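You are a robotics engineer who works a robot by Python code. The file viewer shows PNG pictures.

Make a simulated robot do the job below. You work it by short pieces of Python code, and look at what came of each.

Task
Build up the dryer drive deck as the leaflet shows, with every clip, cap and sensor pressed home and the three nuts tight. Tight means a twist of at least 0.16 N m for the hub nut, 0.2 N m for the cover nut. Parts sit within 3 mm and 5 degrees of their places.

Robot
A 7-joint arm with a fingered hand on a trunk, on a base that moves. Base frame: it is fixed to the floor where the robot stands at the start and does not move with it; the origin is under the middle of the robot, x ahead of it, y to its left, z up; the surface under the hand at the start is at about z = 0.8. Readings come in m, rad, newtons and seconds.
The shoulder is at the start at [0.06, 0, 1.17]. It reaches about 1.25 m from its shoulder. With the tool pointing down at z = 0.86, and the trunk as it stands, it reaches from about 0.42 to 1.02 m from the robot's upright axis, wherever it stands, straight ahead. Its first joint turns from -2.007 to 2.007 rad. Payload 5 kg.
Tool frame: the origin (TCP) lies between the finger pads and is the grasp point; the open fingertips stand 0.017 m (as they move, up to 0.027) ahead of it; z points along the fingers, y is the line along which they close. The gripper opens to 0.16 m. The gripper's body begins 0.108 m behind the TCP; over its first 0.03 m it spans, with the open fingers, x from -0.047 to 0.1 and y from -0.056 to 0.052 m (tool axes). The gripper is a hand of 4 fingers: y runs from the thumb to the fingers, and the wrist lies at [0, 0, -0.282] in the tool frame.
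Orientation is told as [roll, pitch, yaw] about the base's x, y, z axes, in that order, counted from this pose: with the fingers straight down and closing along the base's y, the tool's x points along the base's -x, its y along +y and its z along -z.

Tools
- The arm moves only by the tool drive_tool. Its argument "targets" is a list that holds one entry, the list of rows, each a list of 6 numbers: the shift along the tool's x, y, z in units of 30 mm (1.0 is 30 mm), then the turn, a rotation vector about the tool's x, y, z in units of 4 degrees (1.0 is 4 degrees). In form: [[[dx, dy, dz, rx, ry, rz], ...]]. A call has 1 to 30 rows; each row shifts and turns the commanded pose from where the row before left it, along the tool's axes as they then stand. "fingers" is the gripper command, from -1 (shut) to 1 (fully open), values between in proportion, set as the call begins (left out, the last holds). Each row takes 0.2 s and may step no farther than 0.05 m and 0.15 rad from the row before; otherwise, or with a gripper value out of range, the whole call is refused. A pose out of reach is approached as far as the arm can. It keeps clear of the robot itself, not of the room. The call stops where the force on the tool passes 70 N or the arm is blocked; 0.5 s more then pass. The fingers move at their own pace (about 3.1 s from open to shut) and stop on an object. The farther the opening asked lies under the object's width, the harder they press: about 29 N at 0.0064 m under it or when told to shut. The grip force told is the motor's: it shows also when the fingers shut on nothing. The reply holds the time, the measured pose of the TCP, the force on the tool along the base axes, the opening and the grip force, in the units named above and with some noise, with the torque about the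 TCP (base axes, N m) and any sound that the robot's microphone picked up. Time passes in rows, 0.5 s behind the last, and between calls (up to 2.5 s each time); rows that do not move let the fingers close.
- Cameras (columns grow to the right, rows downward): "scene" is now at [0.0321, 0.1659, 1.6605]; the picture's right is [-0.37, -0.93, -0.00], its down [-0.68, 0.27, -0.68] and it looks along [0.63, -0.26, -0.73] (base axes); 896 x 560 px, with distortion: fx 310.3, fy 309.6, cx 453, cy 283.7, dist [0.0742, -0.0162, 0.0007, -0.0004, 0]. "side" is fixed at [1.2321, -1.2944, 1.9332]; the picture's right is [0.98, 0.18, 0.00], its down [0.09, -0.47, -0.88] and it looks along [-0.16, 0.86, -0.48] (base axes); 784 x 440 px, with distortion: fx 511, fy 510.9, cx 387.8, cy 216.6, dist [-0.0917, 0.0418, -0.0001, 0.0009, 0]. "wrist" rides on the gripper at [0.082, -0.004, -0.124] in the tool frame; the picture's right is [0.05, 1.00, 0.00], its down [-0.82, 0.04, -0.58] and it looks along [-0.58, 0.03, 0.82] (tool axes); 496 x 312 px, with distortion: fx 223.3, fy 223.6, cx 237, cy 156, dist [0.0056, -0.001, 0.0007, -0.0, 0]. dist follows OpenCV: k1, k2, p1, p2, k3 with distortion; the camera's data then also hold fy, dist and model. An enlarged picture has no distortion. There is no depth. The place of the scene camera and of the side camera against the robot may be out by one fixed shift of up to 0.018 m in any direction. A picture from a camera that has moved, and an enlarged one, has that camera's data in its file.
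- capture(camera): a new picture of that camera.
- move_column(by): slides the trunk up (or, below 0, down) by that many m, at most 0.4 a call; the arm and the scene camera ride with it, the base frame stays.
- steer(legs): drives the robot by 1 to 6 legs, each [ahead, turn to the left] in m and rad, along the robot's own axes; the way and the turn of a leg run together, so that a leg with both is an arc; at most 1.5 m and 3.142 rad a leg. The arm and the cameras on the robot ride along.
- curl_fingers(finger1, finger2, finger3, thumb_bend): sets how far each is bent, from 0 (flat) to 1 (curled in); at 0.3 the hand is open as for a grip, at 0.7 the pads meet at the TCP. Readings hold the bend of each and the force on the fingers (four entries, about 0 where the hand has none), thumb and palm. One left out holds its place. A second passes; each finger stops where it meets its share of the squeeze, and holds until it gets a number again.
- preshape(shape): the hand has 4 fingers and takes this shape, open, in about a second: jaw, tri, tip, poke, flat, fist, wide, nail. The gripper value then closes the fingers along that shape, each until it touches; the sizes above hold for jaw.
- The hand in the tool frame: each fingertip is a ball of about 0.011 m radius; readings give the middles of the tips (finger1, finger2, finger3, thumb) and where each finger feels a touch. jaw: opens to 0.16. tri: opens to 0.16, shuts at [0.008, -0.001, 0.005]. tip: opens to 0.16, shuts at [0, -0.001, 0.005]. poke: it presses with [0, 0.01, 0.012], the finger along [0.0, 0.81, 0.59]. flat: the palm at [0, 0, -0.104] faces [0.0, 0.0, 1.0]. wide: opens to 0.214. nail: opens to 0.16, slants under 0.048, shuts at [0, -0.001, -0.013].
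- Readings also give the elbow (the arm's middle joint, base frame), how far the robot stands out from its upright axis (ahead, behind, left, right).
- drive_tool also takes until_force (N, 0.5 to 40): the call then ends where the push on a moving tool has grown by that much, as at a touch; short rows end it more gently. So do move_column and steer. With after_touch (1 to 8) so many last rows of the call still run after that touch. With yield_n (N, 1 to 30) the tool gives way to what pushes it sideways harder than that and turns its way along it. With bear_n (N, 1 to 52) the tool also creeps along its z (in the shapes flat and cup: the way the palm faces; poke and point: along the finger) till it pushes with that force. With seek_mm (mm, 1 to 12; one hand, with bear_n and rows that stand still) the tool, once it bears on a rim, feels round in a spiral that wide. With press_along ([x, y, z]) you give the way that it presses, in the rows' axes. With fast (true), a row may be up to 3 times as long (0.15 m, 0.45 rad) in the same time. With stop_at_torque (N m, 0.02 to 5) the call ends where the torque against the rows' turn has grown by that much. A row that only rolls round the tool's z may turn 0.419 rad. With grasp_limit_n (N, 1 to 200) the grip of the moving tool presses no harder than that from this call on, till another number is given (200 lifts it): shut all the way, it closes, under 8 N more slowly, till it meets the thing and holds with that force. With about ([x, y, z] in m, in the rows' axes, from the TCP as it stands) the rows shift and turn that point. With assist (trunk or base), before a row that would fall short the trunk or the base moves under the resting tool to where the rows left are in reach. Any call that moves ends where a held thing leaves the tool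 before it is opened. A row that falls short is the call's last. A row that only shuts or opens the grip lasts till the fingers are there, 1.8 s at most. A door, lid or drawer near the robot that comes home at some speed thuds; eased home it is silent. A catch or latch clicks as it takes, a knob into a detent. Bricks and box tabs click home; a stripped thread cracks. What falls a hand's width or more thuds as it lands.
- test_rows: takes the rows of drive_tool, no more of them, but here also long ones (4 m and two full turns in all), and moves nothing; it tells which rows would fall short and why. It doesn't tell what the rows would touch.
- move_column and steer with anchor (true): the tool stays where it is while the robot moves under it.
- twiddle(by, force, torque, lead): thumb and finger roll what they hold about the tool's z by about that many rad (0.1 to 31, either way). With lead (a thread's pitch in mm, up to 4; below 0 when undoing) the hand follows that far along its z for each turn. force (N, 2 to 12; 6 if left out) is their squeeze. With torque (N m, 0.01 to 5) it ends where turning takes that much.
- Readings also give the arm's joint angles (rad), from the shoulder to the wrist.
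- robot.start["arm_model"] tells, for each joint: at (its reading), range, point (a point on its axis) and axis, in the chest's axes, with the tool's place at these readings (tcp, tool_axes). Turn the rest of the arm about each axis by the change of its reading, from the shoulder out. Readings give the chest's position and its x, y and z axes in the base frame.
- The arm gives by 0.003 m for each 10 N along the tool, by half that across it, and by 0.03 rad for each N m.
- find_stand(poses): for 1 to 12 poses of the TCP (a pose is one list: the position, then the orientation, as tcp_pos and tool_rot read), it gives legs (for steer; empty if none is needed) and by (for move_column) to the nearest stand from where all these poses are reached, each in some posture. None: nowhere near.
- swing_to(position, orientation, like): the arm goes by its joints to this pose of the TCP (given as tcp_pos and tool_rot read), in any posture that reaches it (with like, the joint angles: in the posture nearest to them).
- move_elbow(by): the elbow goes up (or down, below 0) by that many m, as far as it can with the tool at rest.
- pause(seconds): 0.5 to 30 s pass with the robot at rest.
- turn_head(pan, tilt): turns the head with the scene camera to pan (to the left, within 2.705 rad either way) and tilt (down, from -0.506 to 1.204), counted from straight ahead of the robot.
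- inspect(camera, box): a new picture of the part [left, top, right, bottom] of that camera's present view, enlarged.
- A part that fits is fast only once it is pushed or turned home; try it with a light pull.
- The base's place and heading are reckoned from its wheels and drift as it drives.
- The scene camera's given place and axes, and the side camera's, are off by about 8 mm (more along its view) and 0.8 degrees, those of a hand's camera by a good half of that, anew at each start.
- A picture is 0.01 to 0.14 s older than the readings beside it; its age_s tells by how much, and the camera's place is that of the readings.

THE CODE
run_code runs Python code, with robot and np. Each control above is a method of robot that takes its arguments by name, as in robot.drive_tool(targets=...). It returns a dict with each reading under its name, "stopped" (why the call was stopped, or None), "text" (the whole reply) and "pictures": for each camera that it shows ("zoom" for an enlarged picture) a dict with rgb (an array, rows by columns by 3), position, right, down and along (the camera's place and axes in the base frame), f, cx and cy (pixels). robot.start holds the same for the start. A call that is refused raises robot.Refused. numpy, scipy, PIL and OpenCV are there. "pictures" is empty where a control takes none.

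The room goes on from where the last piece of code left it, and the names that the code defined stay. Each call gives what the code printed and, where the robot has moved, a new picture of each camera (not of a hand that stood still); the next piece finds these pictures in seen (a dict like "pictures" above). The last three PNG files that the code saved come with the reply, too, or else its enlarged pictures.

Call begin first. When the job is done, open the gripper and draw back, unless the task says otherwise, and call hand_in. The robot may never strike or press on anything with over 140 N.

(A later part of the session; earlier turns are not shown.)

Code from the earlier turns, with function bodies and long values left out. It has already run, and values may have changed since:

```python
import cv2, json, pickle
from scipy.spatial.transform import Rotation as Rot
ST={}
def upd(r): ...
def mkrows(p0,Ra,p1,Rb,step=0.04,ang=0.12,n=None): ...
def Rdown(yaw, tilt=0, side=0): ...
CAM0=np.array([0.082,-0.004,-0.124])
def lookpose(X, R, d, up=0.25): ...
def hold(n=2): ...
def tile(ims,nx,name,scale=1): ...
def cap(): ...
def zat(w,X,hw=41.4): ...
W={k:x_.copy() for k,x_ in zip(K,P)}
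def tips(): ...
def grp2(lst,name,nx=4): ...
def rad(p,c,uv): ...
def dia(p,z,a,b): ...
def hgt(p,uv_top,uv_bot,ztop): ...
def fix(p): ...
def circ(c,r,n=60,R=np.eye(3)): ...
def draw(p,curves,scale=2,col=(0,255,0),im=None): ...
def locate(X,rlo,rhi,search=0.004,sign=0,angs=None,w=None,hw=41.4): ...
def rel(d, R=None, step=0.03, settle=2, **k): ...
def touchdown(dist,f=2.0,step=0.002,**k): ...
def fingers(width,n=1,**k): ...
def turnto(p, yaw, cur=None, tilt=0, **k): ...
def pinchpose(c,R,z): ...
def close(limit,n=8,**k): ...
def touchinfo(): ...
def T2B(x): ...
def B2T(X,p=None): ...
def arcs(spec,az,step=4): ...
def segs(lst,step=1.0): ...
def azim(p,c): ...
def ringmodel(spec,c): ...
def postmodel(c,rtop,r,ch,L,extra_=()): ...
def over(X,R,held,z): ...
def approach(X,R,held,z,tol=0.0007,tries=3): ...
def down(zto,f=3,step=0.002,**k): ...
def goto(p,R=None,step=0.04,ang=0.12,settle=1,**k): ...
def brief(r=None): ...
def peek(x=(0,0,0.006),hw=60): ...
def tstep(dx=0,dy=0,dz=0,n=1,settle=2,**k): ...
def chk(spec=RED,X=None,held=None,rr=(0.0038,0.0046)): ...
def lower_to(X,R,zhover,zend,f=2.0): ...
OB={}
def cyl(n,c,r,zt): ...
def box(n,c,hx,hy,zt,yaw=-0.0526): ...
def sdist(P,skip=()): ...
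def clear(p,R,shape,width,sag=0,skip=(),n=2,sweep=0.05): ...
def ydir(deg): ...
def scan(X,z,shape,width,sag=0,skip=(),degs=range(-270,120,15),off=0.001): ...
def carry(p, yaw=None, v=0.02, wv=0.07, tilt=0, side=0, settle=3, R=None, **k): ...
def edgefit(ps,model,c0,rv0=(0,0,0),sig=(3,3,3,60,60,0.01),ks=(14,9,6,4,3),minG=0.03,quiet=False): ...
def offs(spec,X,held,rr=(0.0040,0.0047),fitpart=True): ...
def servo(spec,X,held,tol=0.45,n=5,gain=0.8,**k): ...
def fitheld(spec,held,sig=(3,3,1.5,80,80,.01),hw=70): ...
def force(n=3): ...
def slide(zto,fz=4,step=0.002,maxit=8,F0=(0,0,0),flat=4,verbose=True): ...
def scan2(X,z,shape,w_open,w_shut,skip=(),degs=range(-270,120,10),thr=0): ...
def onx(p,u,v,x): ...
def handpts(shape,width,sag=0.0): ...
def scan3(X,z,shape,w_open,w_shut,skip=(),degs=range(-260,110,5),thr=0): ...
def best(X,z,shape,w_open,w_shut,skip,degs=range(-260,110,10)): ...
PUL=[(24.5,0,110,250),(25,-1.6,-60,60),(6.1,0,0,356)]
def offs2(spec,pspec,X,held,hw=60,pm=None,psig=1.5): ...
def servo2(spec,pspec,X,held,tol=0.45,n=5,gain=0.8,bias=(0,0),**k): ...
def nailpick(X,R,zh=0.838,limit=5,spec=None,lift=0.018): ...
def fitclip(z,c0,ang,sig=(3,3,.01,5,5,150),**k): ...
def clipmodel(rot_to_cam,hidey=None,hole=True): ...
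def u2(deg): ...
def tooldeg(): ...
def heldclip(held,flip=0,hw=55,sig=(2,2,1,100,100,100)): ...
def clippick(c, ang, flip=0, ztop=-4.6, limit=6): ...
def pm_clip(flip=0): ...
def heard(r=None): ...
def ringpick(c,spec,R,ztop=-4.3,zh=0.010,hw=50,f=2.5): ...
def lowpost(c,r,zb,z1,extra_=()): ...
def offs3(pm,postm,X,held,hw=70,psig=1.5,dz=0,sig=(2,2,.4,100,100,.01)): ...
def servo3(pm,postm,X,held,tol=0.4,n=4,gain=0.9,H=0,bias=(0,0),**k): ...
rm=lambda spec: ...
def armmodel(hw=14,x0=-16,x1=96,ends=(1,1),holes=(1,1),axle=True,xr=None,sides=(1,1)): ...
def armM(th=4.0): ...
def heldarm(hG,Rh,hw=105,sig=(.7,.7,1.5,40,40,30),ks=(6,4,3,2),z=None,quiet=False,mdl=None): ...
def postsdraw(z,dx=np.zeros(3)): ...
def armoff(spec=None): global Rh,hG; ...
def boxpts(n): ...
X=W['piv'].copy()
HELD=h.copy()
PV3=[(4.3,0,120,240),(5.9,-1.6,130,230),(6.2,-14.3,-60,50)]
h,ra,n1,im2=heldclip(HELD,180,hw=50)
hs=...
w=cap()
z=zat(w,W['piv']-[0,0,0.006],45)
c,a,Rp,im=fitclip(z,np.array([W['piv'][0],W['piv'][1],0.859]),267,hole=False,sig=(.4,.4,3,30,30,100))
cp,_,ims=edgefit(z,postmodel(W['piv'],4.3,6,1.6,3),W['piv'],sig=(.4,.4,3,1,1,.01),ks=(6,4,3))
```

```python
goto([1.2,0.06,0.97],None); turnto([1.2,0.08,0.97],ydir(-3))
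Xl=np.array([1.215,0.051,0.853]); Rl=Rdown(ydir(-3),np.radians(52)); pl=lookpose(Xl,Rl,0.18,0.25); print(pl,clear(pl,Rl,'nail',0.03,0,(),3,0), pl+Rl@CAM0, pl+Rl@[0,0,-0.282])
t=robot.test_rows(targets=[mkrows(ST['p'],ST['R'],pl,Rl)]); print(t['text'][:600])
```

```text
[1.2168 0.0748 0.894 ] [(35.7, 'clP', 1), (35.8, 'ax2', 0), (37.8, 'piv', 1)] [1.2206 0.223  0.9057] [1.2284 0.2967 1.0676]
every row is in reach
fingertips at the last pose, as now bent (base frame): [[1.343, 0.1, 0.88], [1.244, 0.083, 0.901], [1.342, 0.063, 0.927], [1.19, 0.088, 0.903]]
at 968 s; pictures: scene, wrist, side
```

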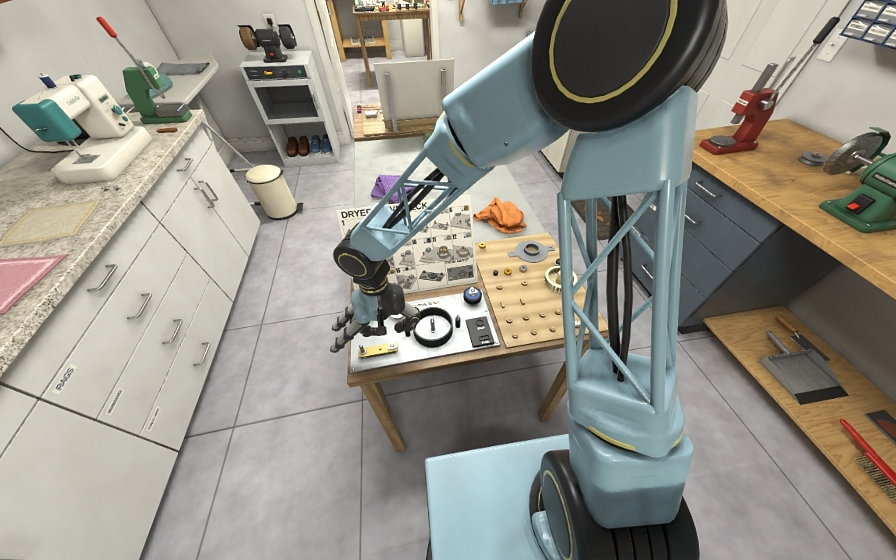

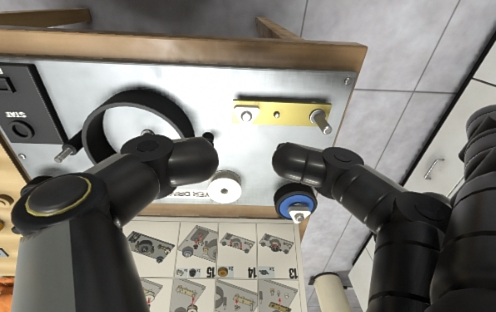

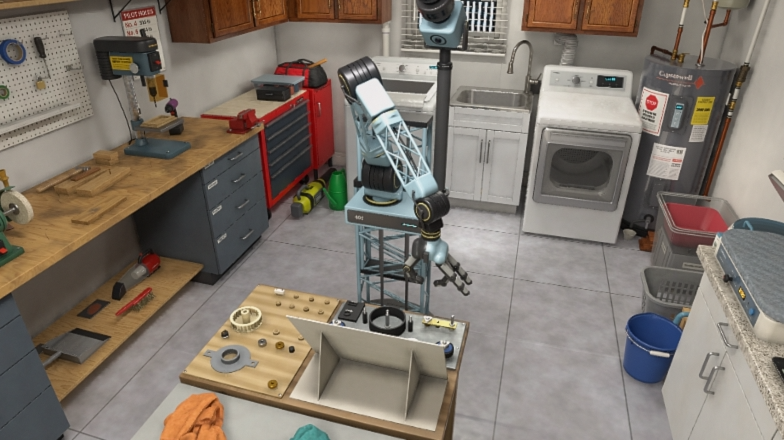

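```python
goto(pl+[0,0,0.05],Rl,ang=0.08); goto(pl,Rl,step=0.015,settle=3); brief()
w=cap(); z=zat(w,Xl+[0.005,0,0],42)
im=np.ascontiguousarray(cv2.resize(z['rgb'],None,fx=2,fy=2,interpolation=cv2.INTER_CUBIC)[::-1,::-1])
z2=zat(w,Xl+[0.035,0,0],90)
im2=np.ascontiguousarray(cv2.resize(z2['rgb'],None,fx=2,fy=2,interpolation=cv2.INTER_CUBIC)[::-1,::-1]); tile([im,im2],1,'a.png')
P,T=clipmodel(0,hole=False)
c,a,Rp,imc=fitclip(z,np.array([W['piv'][0],W['piv'][1],0.8595]),267,hole=False,sig=(.5,.5,2,3,3,30))
c2,Rp,ims=edgefit(z2,armmodel(holes=(0,0),sides=(0,1),ends=(0,0)),np.array([1.2059,0.0510,0.8502]),rv0=(0,0,-0.0526),sig=(.5,.5,2,5,10,10),ks=(5,4,3))
tile([imc[::-1,::-1],ims[0][::-1,::-1]],1,'b.png')
```

```text
t 972.4 p [1.2166 0.0735 0.8926] rot [-0.012 -0.91  -1.615] F [-0.4 -0.1  0.4] T [-0.03  0.02  0.01] w 0.03 g 0.1 stop 
clip [1.2057 0.0513 0.86  ] d [-0.3  0.1  0.5] apex 267.3 tilt deg [0.  0.1]
fit c [1.2059 0.0511 0.8507] d [-0.01  0.14  0.53] rot deg [-0.03 -0.2  -2.8 ] inl 0.83
at 972 s; pictures: scene, wrist, side, a.png, b.png
```

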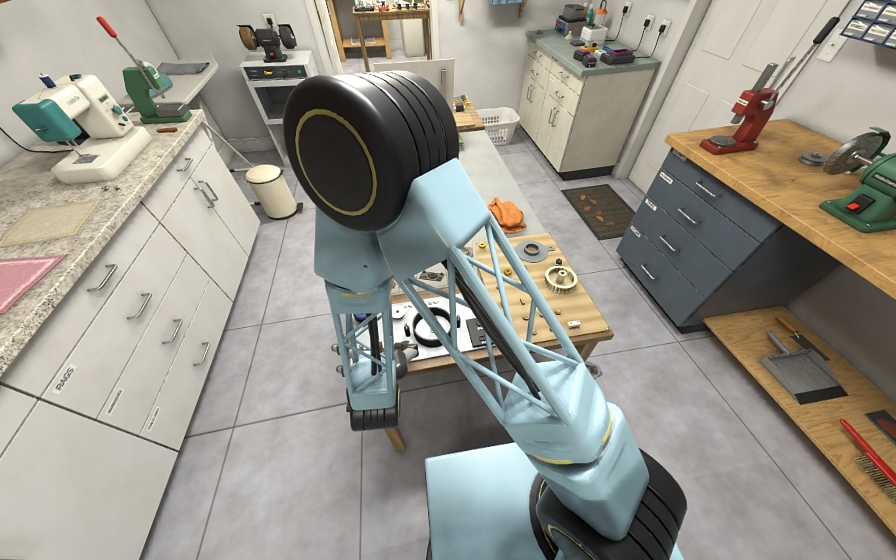

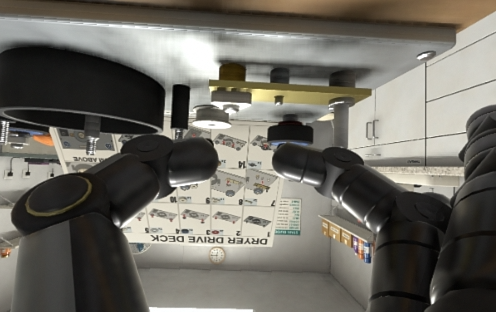

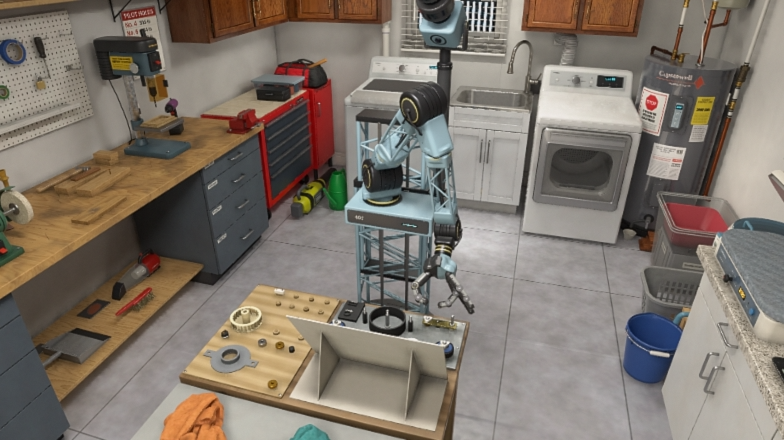

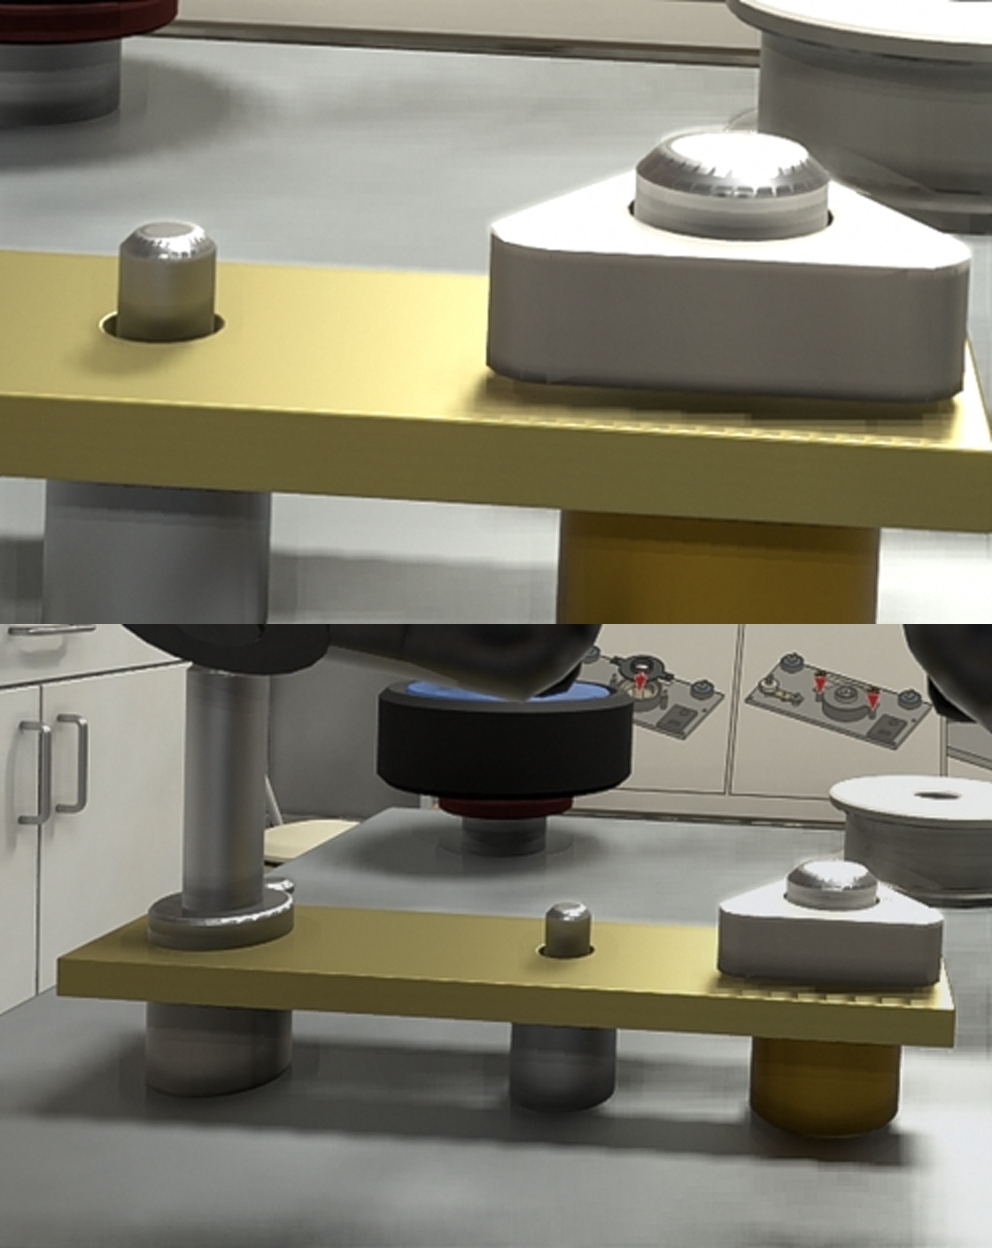

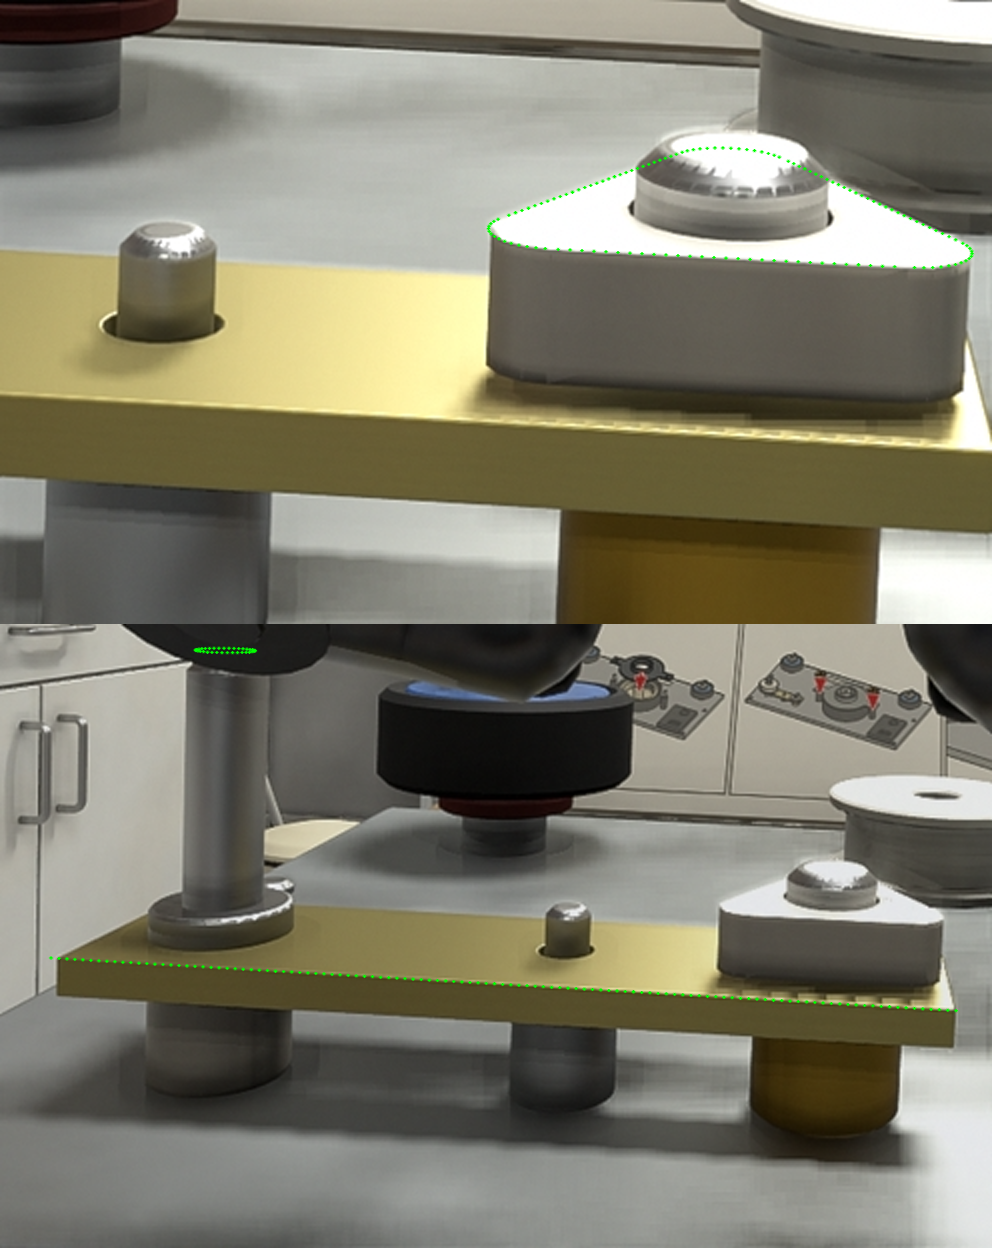

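```python
goto(pl+[0,0,0.07],Rl,step=0.02); goto([1.2,0.08,0.98],Rdown(ydir(-3)),ang=0.1)
upd(robot.preshape(shape='jaw')); fingers(0.066,8,grasp_limit_n=15); tips(); print(W['pul'],OB['pul'])
def scanj(X,z,w_open,w_shut,skip,degs=range(-260,110,10),thr=0,shape='jaw'):
    out=[]
    for d in degs:
        R_=Rdown(ydir(d)); p=pinchpose(X,R_,z); m=min(clear(p,R_,shape,w_open,0,skip,1)[0],clear(p,R_,shape,w_shut,0,skip,1,0)[0])
        if m[0]>thr: out.append((d,)+m)
    print(out)
scanj([1.176,-0.072,0],0.850,0.062,0.03,('pul','leafbase'))
scanj(W['ax2'],0.8715,0.062,0.03,('ax2',))
```

```text
jaw w 0.0661 bend [0.54, 0.54, 0.54, 0.53] tips [[0.0298, 0.043, 0.0059], [-0.0002, 0.0432, 0.0059], [-0.0301, 0.0428, 0.006], [-0.0002, -0.0462, 0.0044]] ff [0.0, 0.0, 0.0, 0.0, 0.0, 0.1]
[ 1.1761 -0.072   0.852 ] ('c', array([ 1.1761, -0.072 ]), 0.025, 0.852)
[(-220, 0.5, 'ring', 1), (-170, 2.4, 'ring', 0), (-160, 11.0, 'ring', 0), (-150, 16.0, 'leafbase', 2), (-140, 13.6, 'leafbase', 2), (-130, 12.5, 'leafbase', 2), (-120, 12.5, 'leafbase', 2), (-110, 13.7, 'leafbase', 2), (-100, 15.3, 'studLb', 3), (-90, 5.8, 'studL', 3), (-70, 0.6, 'studL', 3), (-60, 2.3, 'ring', 3), (-20, 3.5, 'ring', 3), (-10, 6.1, 'rolL', 1), (0, 7.1, 'rolL', 1), (10, 1.4, 'rolL', 0), (30, 1.1, 'rolL', 0), (40, 7.6, 'rolL', 0), (50, 16.7, 'rolL', 0), (60, 7.2, 'studLb', 2), (70, 0.2, 'studLb', 2), (90, 0.9, 'ring', 2)]
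[(-260, 5.3, 'armD', 2), (-250, 3.8, 'pin', 2), (-200, 2.4, 'pin', 1), (-170, 0.4, 'pin', 1), (-160, 0.7, 'pin', 0), (-120, 1.8, 'pin', 0), (-110, 4.7, 'armD', 0), (-100, 6.8, 'armD', 0), (-90, 8.7, 'armD', 3), (-80, 8.3, 'armD', 3), (-70, 7.5, 'armD', 3), (-60, 6.5, 'armD', 3), (-50, 5.4, 'armD', 3), (-40, 4.6, 'armD', 3), (-30, 4.5, 'armD', 3), (-20, 1.7, 'pin', 3), (20, 4.5, 'armD', 3), (30, 4.5, 'armD', 3), (40, 5.1, 'armD', 3), (50, 6.1, 'armD', 3), (60, 7.2, 'armD', 1), (70, 8.1, 'armD', 1), (80, 8.7, 'armD', 1), (90, 7.9, 'armD', 2), (100, 5.3, 'armD', 2)]
at 981 s; pictures: scene, wrist, side
```

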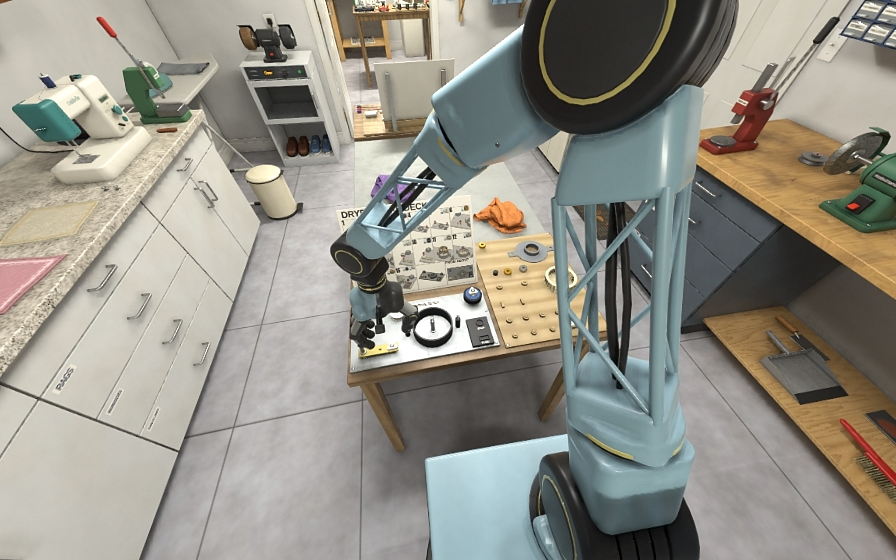

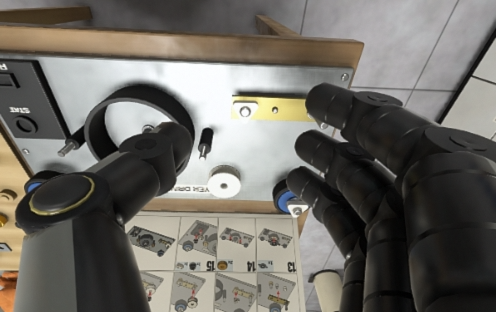

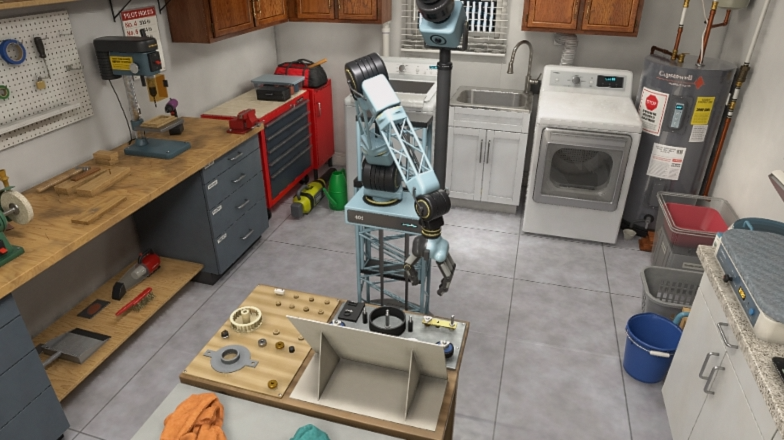

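```python
R=Rdown(ydir(50)); X=W['pul'].copy()
turnto([1.19,-0.03,0.96],ydir(50)); p=pinchpose(X,R,0.89); print(clear(p,R,'jaw',0.066,0,(),3,0.07))
goto(p,R,step=0.02,settle=3); 
w=cap(); z=zat(w,X,60); c,Rp,ims=edgefit(z,ringmodel(PUL,X),X,sig=(3,3,.3,1,1,.01)); tile(ims,1,'a.png')
```

```text
[(20.1, 'studLb', 2), (21.1, 'rolL', 0), (21.2, 'studL', 2)]
fit c [ 1.176  -0.0713  0.8519] d [-0.06  0.77 -0.07] rot deg [0. 0. 0.] inl 0.85
at 985 s; pictures: scene, wrist, side, a.png
```

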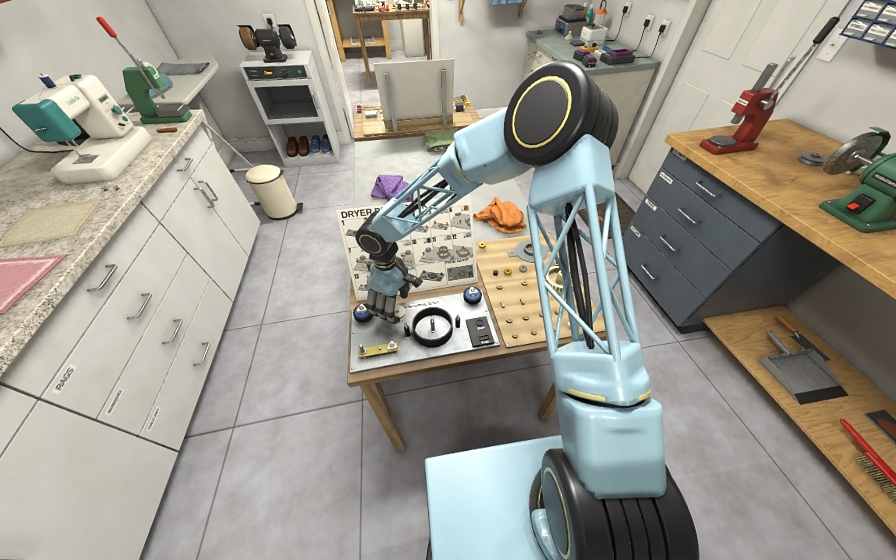

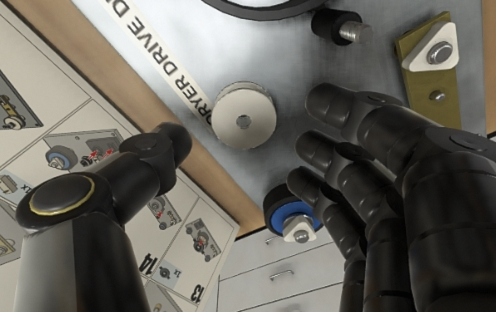

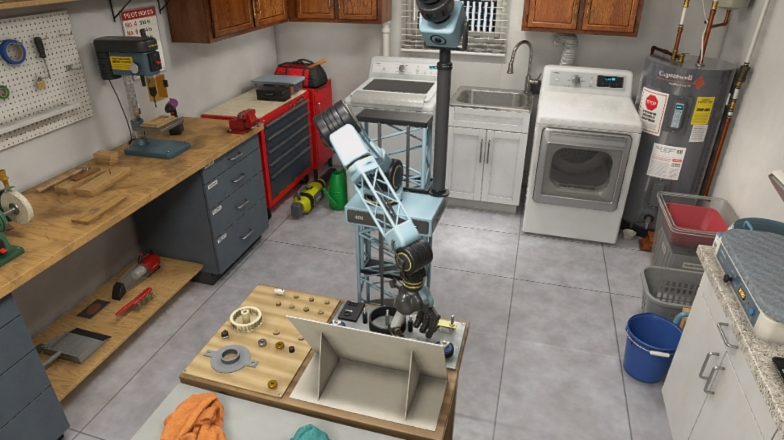

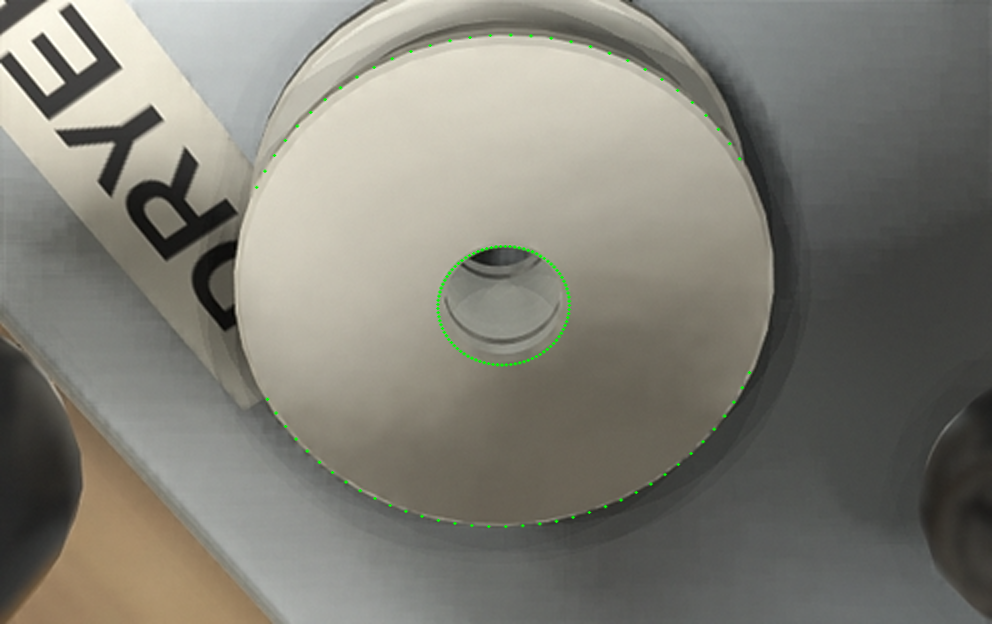

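```python
X=c.copy()
lower_to(X,R,0.862,0.8505,f=2.5); hold(2)
h,n,im0=fitheld(PUL,B2T(X),sig=(2,2,.5,1,1,.01),hw=70)
if abs(h[0])>0.0008: tstep(h[0]*800,0,0,settle=3)
close(15,10); brief(); tips(); touchinfo()
carry(ST['p']+[0,0,0.008],v=0.003); tips(); touchinfo()
h,n,im=fitheld(PUL,np.array([0,-0.001,-0.004]),sig=(3,3,3,80,80,.01),hw=70); h,n,im=fitheld(PUL,h,sig=(3,3,3,80,80,.01),hw=70)
tile([im0,im],1,'a.png')
```

```text
t 989.0 p [ 1.1771 -0.0718  0.8512] rot [ 0.008 -0.001 -0.696] F [-0.8  1.1  1.7] T [ 0.02 -0.04 -0.01] w 0.0661 g 0.0 stop 
['touch: [-, [0.0008, 0.044, 0.0187], [-0.0295, 0.0442, 0.0194], -]']
err [ 0.5 -1.3]
fit c [ 1.1758 -0.0714  0.852 ] d [-0.72 -0.68  0.24] rot deg [-0. -0. -0.] inl 0.87
held [ 1.25 -1.34 -0.98] normal [-0.0007  0.0074 -1.    ]
t 993.3 p [ 1.1766 -0.0709  0.8507] rot [ 0.005 -0.001 -0.698] F [ 0.1 -0.2 -0.5] T [-0.04  0.01 -0.01] w 0.0277 g 15.3 stop 
jaw w 0.0277 bend [0.7, 0.59, 0.71, 0.59] tips [[0.0298, 0.0097, 0.0056], [0.0003, 0.0319, 0.0058], [-0.0294, 0.0072, 0.0061], [0.0002, -0.0337, 0.0037]] ff [2.8, 1.8, 1.8, 0.1, 5.0, 0.0]
['touch: [[0.0219, 0.0114, 0.0028], [-0.0007, 0.025, 0.0028], [-0.0222, 0.0112, 0.0008], [0.0024, -0.0273, 0.002]]']
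jaw w 0.027 bend [0.71, 0.6, 0.72, 0.6] tips [[0.03, 0.0093, 0.0054], [0.0006, 0.0318, 0.0058], [-0.0301, 0.0057, 0.0052], [-0.0004, -0.0314, 0.0033]] ff [6.7, 5.5, 5.6, 0.0, 13.0, 0.0]
['touch: [[0.0226, 0.0086, 0.0049], [-0.0009, 0.0264, 0.0022], [-0.0224, 0.0094, 0.0039], [0.0017, -0.0237, 0.0002]]']
fit c [ 1.1783 -0.0689  0.8632] d [1.47 2.28 0.57] rot deg [-1.68  1.51  0.  ] inl 0.87
held [ 0.33  1.7  -4.56] normal [-0.0022  0.0453 -0.999 ]
fit c [ 1.1783 -0.0689  0.8631] d [ 0.02 -0.01 -0.1 ] rot deg [-1.86  1.33 -0.  ] inl 0.91
held [ 0.31  1.7  -4.46] normal [ 0.0022  0.0457 -0.999 ]
at 995 s; pictures: scene, wrist, side, a.png
```

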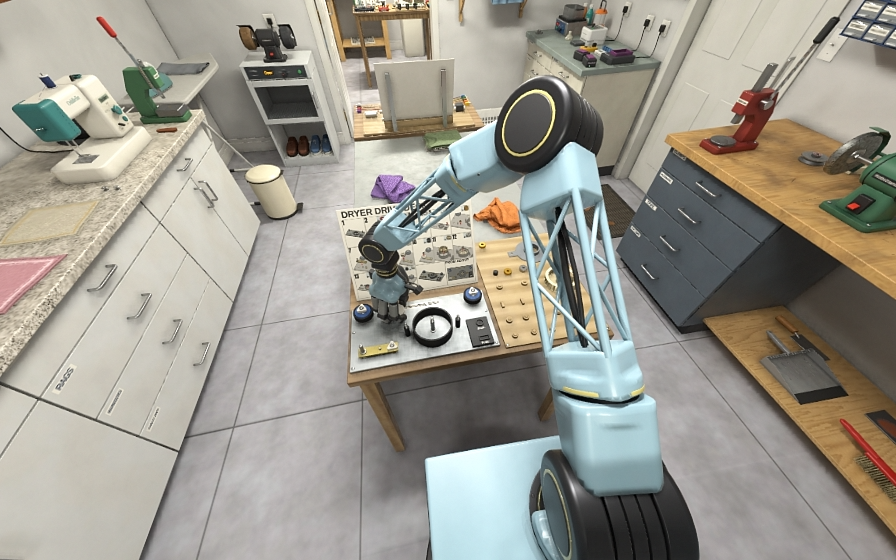

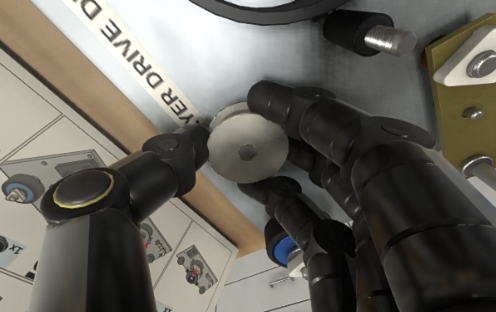

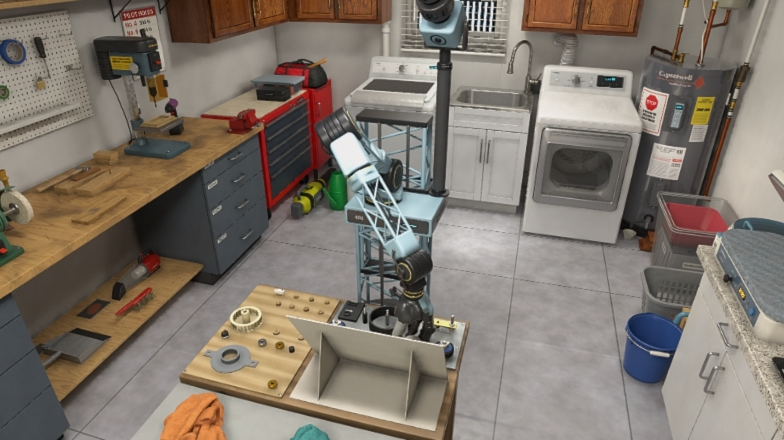

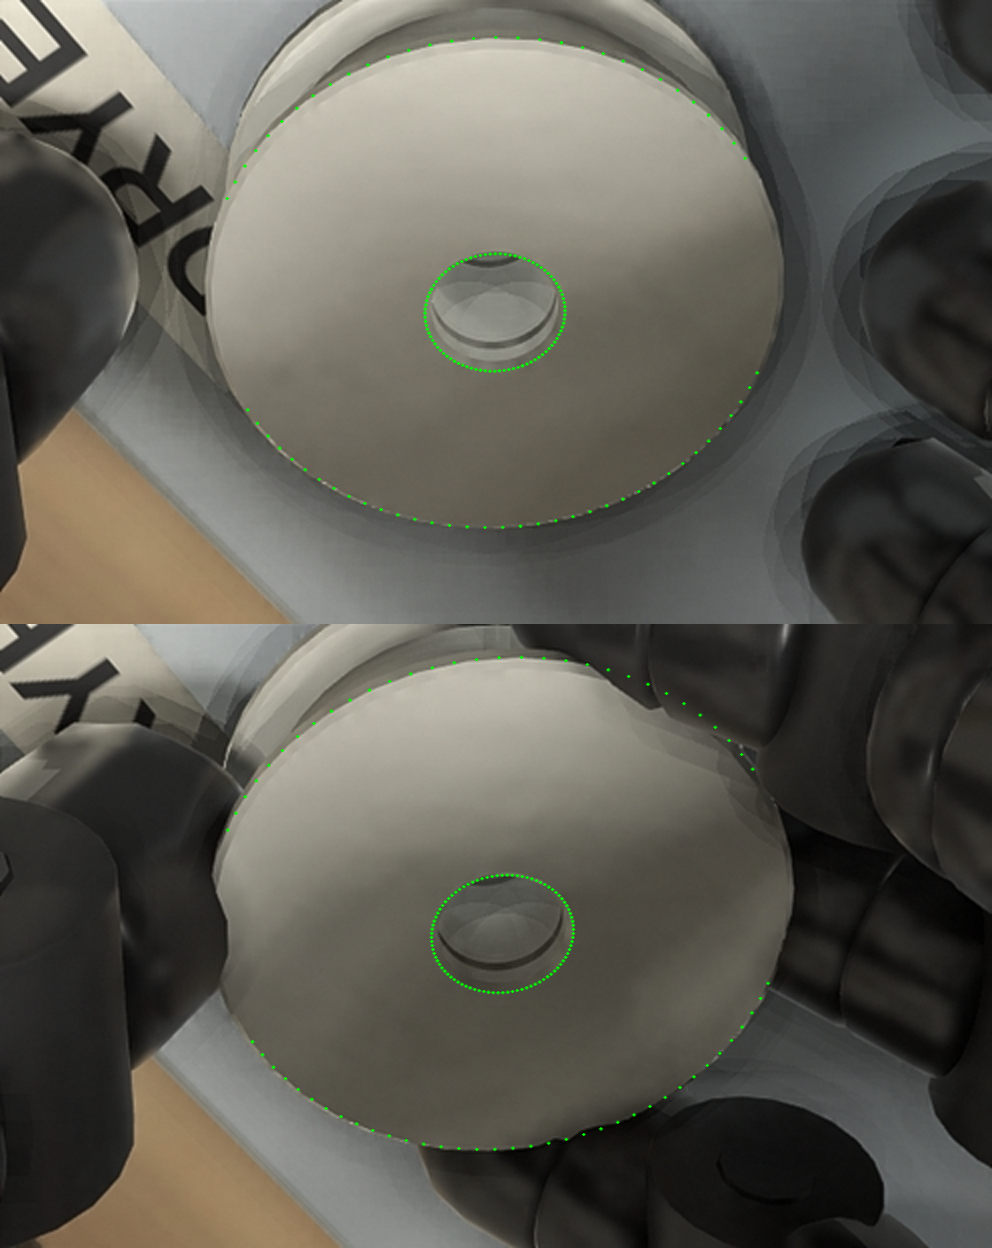

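```python
def Rlevel(yaw,n):
    R0=Rdown(yaw); up=R0@(n/np.linalg.norm(n)); ax=np.cross(up,[0,0,1.]); return Rot.from_rotvec(ax).as_matrix()@R0
del OB['pul']
PUL2=[(24.5,0,100,260),(25,-1.6,-75,75),(6.1,0,0,356),(25,-19.5,-55,55)]
carry([1.19,-0.05,0.935],v=0.012)
h,n,im=fitheld(PUL2,h,sig=(3,3,1,80,80,.01),hw=80); HELD=h.copy()
X=W['ax2'].copy(); R=Rlevel(ydir(65),n)
carry(over(X,R,HELD,0.935),ydir(65),v=0.02,R=R); carry(over(X,R,HELD,0.92),v=0.006)
h,n,im=fitheld(PUL2,h,sig=(3,3,1,80,80,.01),hw=90); HELD=h.copy(); print('up in base',ST['R']@n)
tile([draw(peek(h,90),[circ(X,0.0036),circ(X-[0,0,0.035],0.009),circ(X-[0,0,0.038],0.009)],col=(0,255,255)),im],1,'a.png')
```

```text
fit c [ 1.1901 -0.049   0.9385] d [ 0.1  -0.38 -0.41] rot deg [-1.97  0.45  0.  ] inl 0.76
held [-0.01  1.48 -4.06] normal [ 0.0149  0.0376 -0.9992]
fit c [1.2876 0.0477 0.923 ] d [-0.16 -0.25 -0.21] rot deg [ 0.53 -0.19  0.  ] inl 0.77
held [ 0.02  1.17 -3.86] normal [ 0.0141  0.026  -0.9996]
up in base [-0.0034 -0.0095  0.9999]
at 1002 s; pictures: scene, wrist, side, a.png
```

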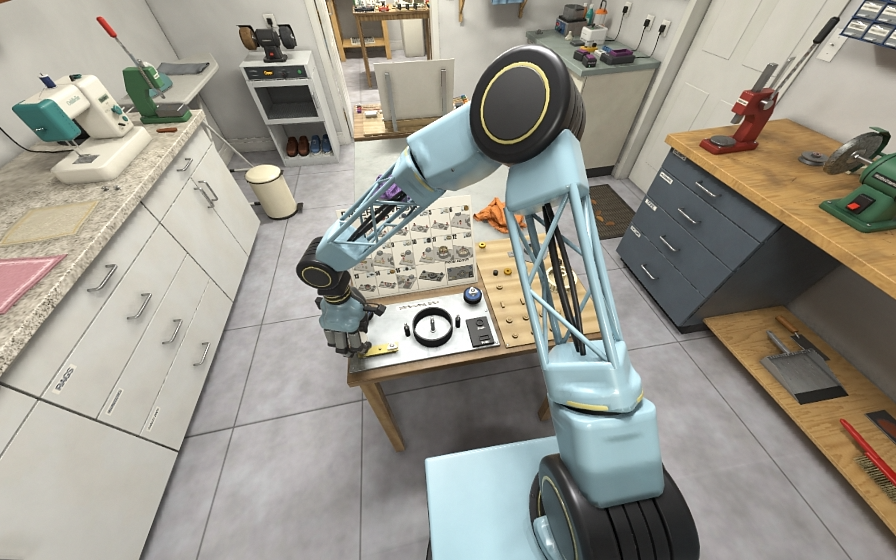

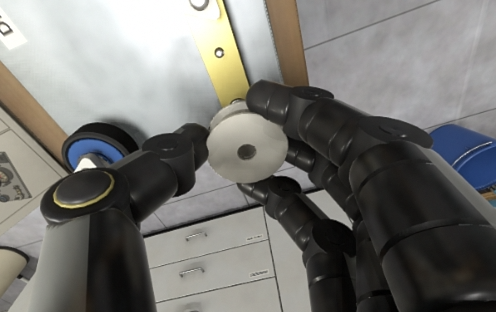

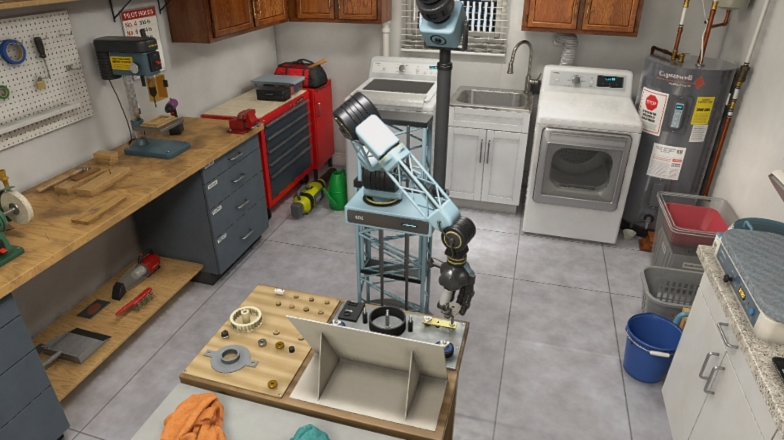

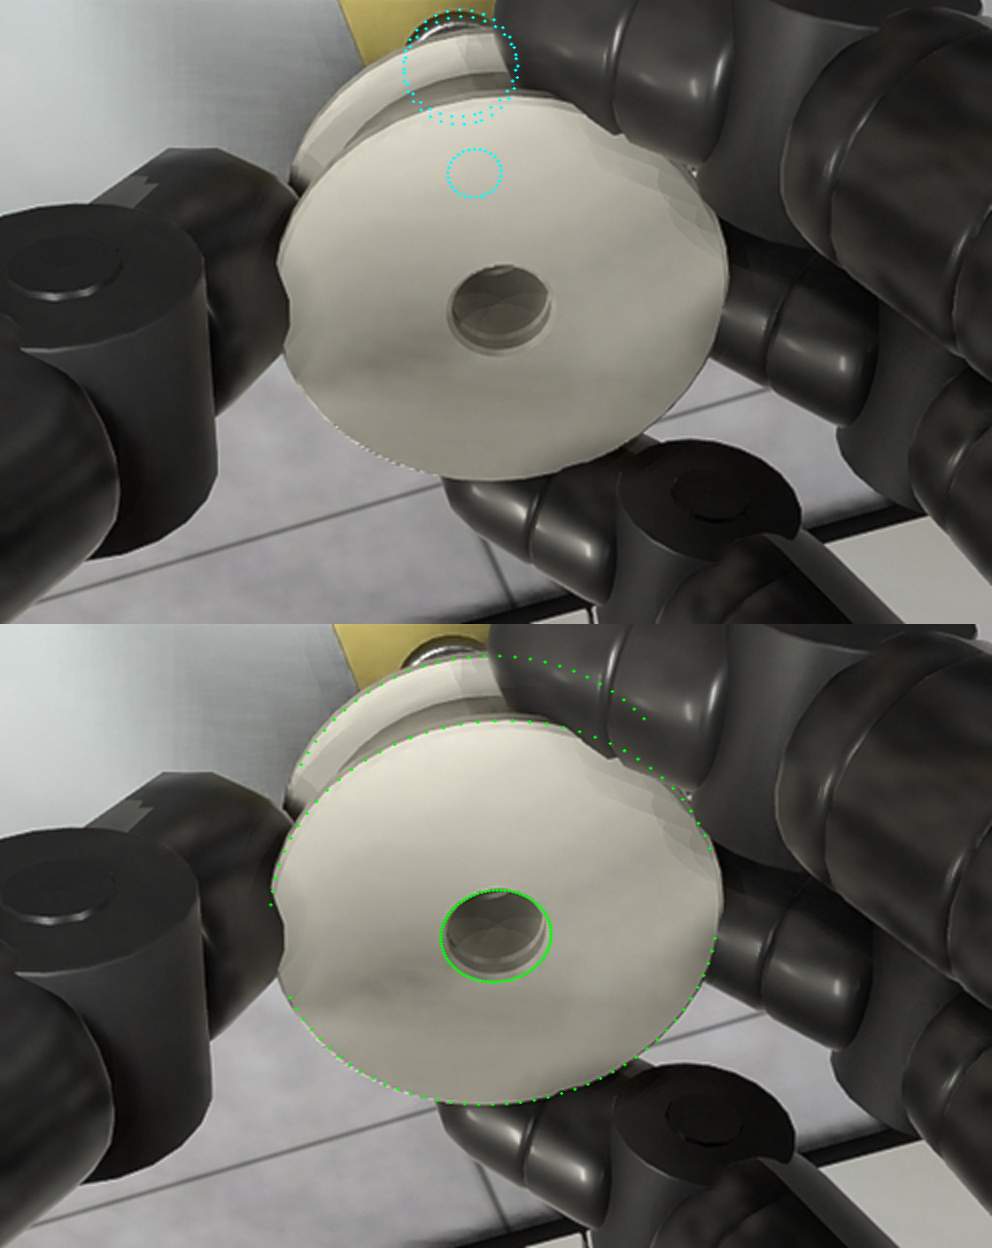

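```python
Rz=Rot.from_euler('z',-0.0526).as_matrix()
def armref(p):
    L=[segs([((-68,14,-38),(-30,14,-38)),((-68,-14,-38),(-14,-14,-38))],1.0),arcs([(3.7,-38,95,265,-47,0)],0,6)]
    return np.vstack([a for a,b in L])@Rz.T,np.vstack([b for a,b in L])@Rz.T
def offs4(spec,refm,X,held,refc,hw=80,hw2=60,H=0,sig=(2,2,.4,60,60,.01)):
    w=cap(); z=zat(w,T2B(held),hw); c0=z['tcp']+z['Rt']@held
    c,Rp,ims=edgefit(z,ringmodel(spec,c0) if not callable(spec) else spec(z,c0),c0,sig=sig,quiet=True); nr=z['Rt'].T@Rp[:,2]; hb=B2T(c-Rp[:,2]*H*1e-3,z)
    z2=zat(w,refc,hw2); ca,_,ims2=edgefit(z2,refm,X,sig=(1.5,1.5,.01,.01,.01,.01),ks=(8,6,4,3),quiet=True)
    d=(B2T(ca,z2)-hb)*1e3; dB=z2['Rt']@d
    print('  off base',np.round(dB,2),'part',np.round(B2T(c,z)*1e3,1),'up',np.round(Rp[:2,2],3),'ref',np.round((ca-X)[:2]*1e3,1),'z',ST['p'][2]); return dB,ims[0],ims2[0]
approach(X,R,HELD,0.907)
for i in range(4):
    dB,im,im2=offs4(PUL2,armref,X,HELD,X+Rz@[-0.04,0,-0.038],H=20)
    if np.hypot(*dB[:2])<0.4: break
    if i<3: rel([dB[0]*0.9e-3,dB[1]*0.9e-3,0],settle=3)
tile([im,im2],1,'a.png')
```

```text
approach err mm [ 0.3 -0.3  1.8]
  off base [-0.45 -1.23 -4.29] part [ 0.   1.2 -3.9] up [-0.003 -0.01 ] ref [ 0.  -1.2] z 0.9088
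  off base [-0.41 -0.2  -3.85] part [ 0.   1.2 -3.9] up [-0.003 -0.012] ref [0.  0.8] z 0.9082
  off base [ 0.51  0.6  -2.58] part [ 0.   1.2 -3.9] up [-0.002 -0.01 ] ref [-0.1 -0.8] z 0.9067
  off base [ 0.09 -0.23 -3.63] part [ 0.   1.2 -3.9] up [-0.003 -0.009] ref [-0.5  0.7] z 0.9077
at 1006 s; pictures: scene, wrist, side, a.png
```

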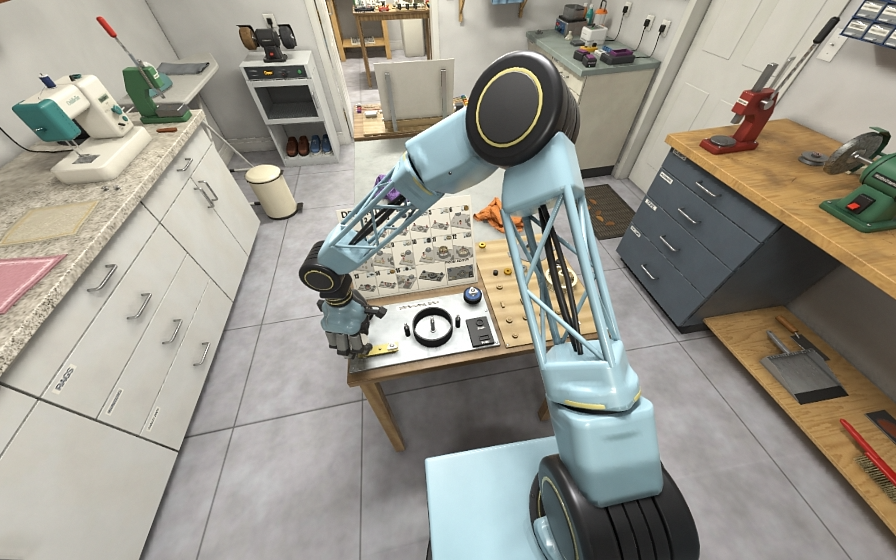

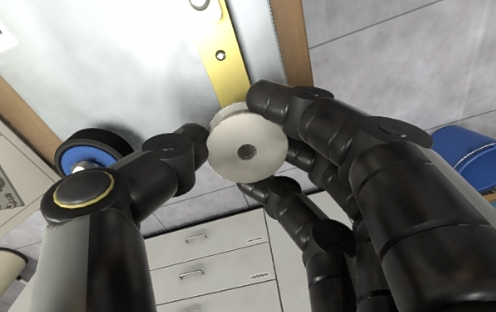

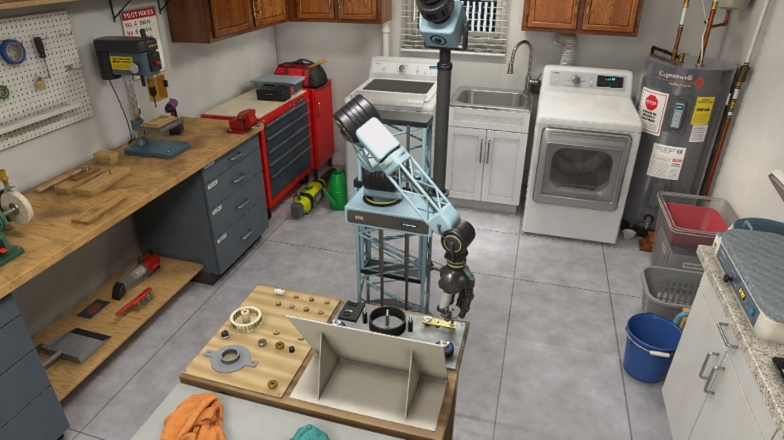

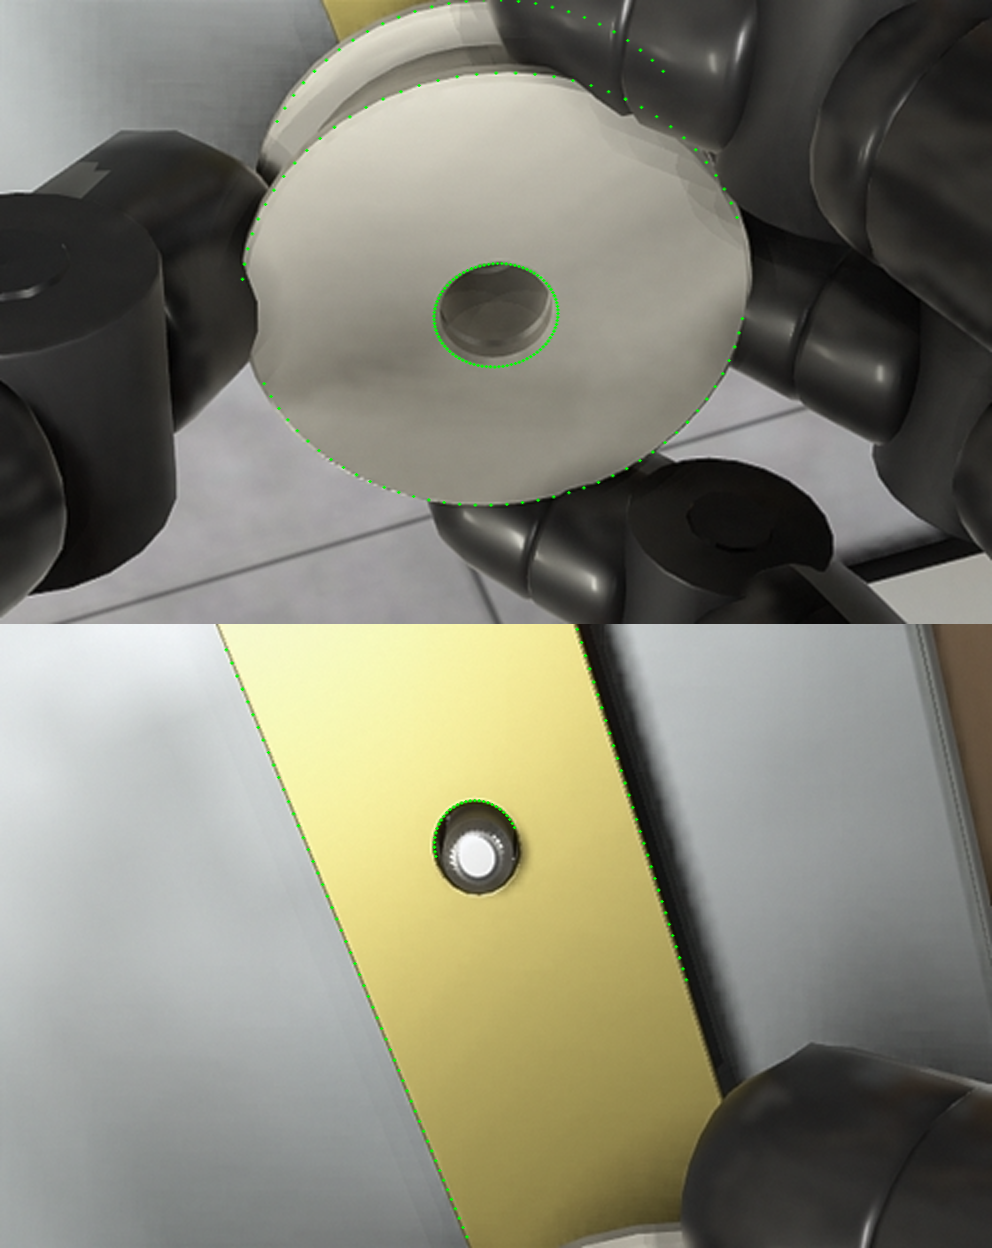

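```python
F0=force(); print(F0)
r=down(0.895,2.5,step=0.001); print(force()-F0)
dB,im,im2=offs4(PUL2,armref,X,HELD,X+Rz@[-0.04,0,-0.038],H=20); tile([im],1,'a.png')
```

```text
[ 0.   0.2 -0.5]
t 1009.7 p [1.2876 0.0458 0.8945] rot [ 0.038  0.015 -0.437] F [-0.3 -0.7  0.2] T [0.01 0.   0.01] w 0.026 g 15.0 stop 
[ 1.5 -0.5  0.3]
  off base [-0.5  -0.74 10.16] part [-0.1  1.3 -3.8] up [-0.004 -0.009] ref [-0.3  0.7] z 0.894
at 1010 s; pictures: scene, wrist, side, a.png
```

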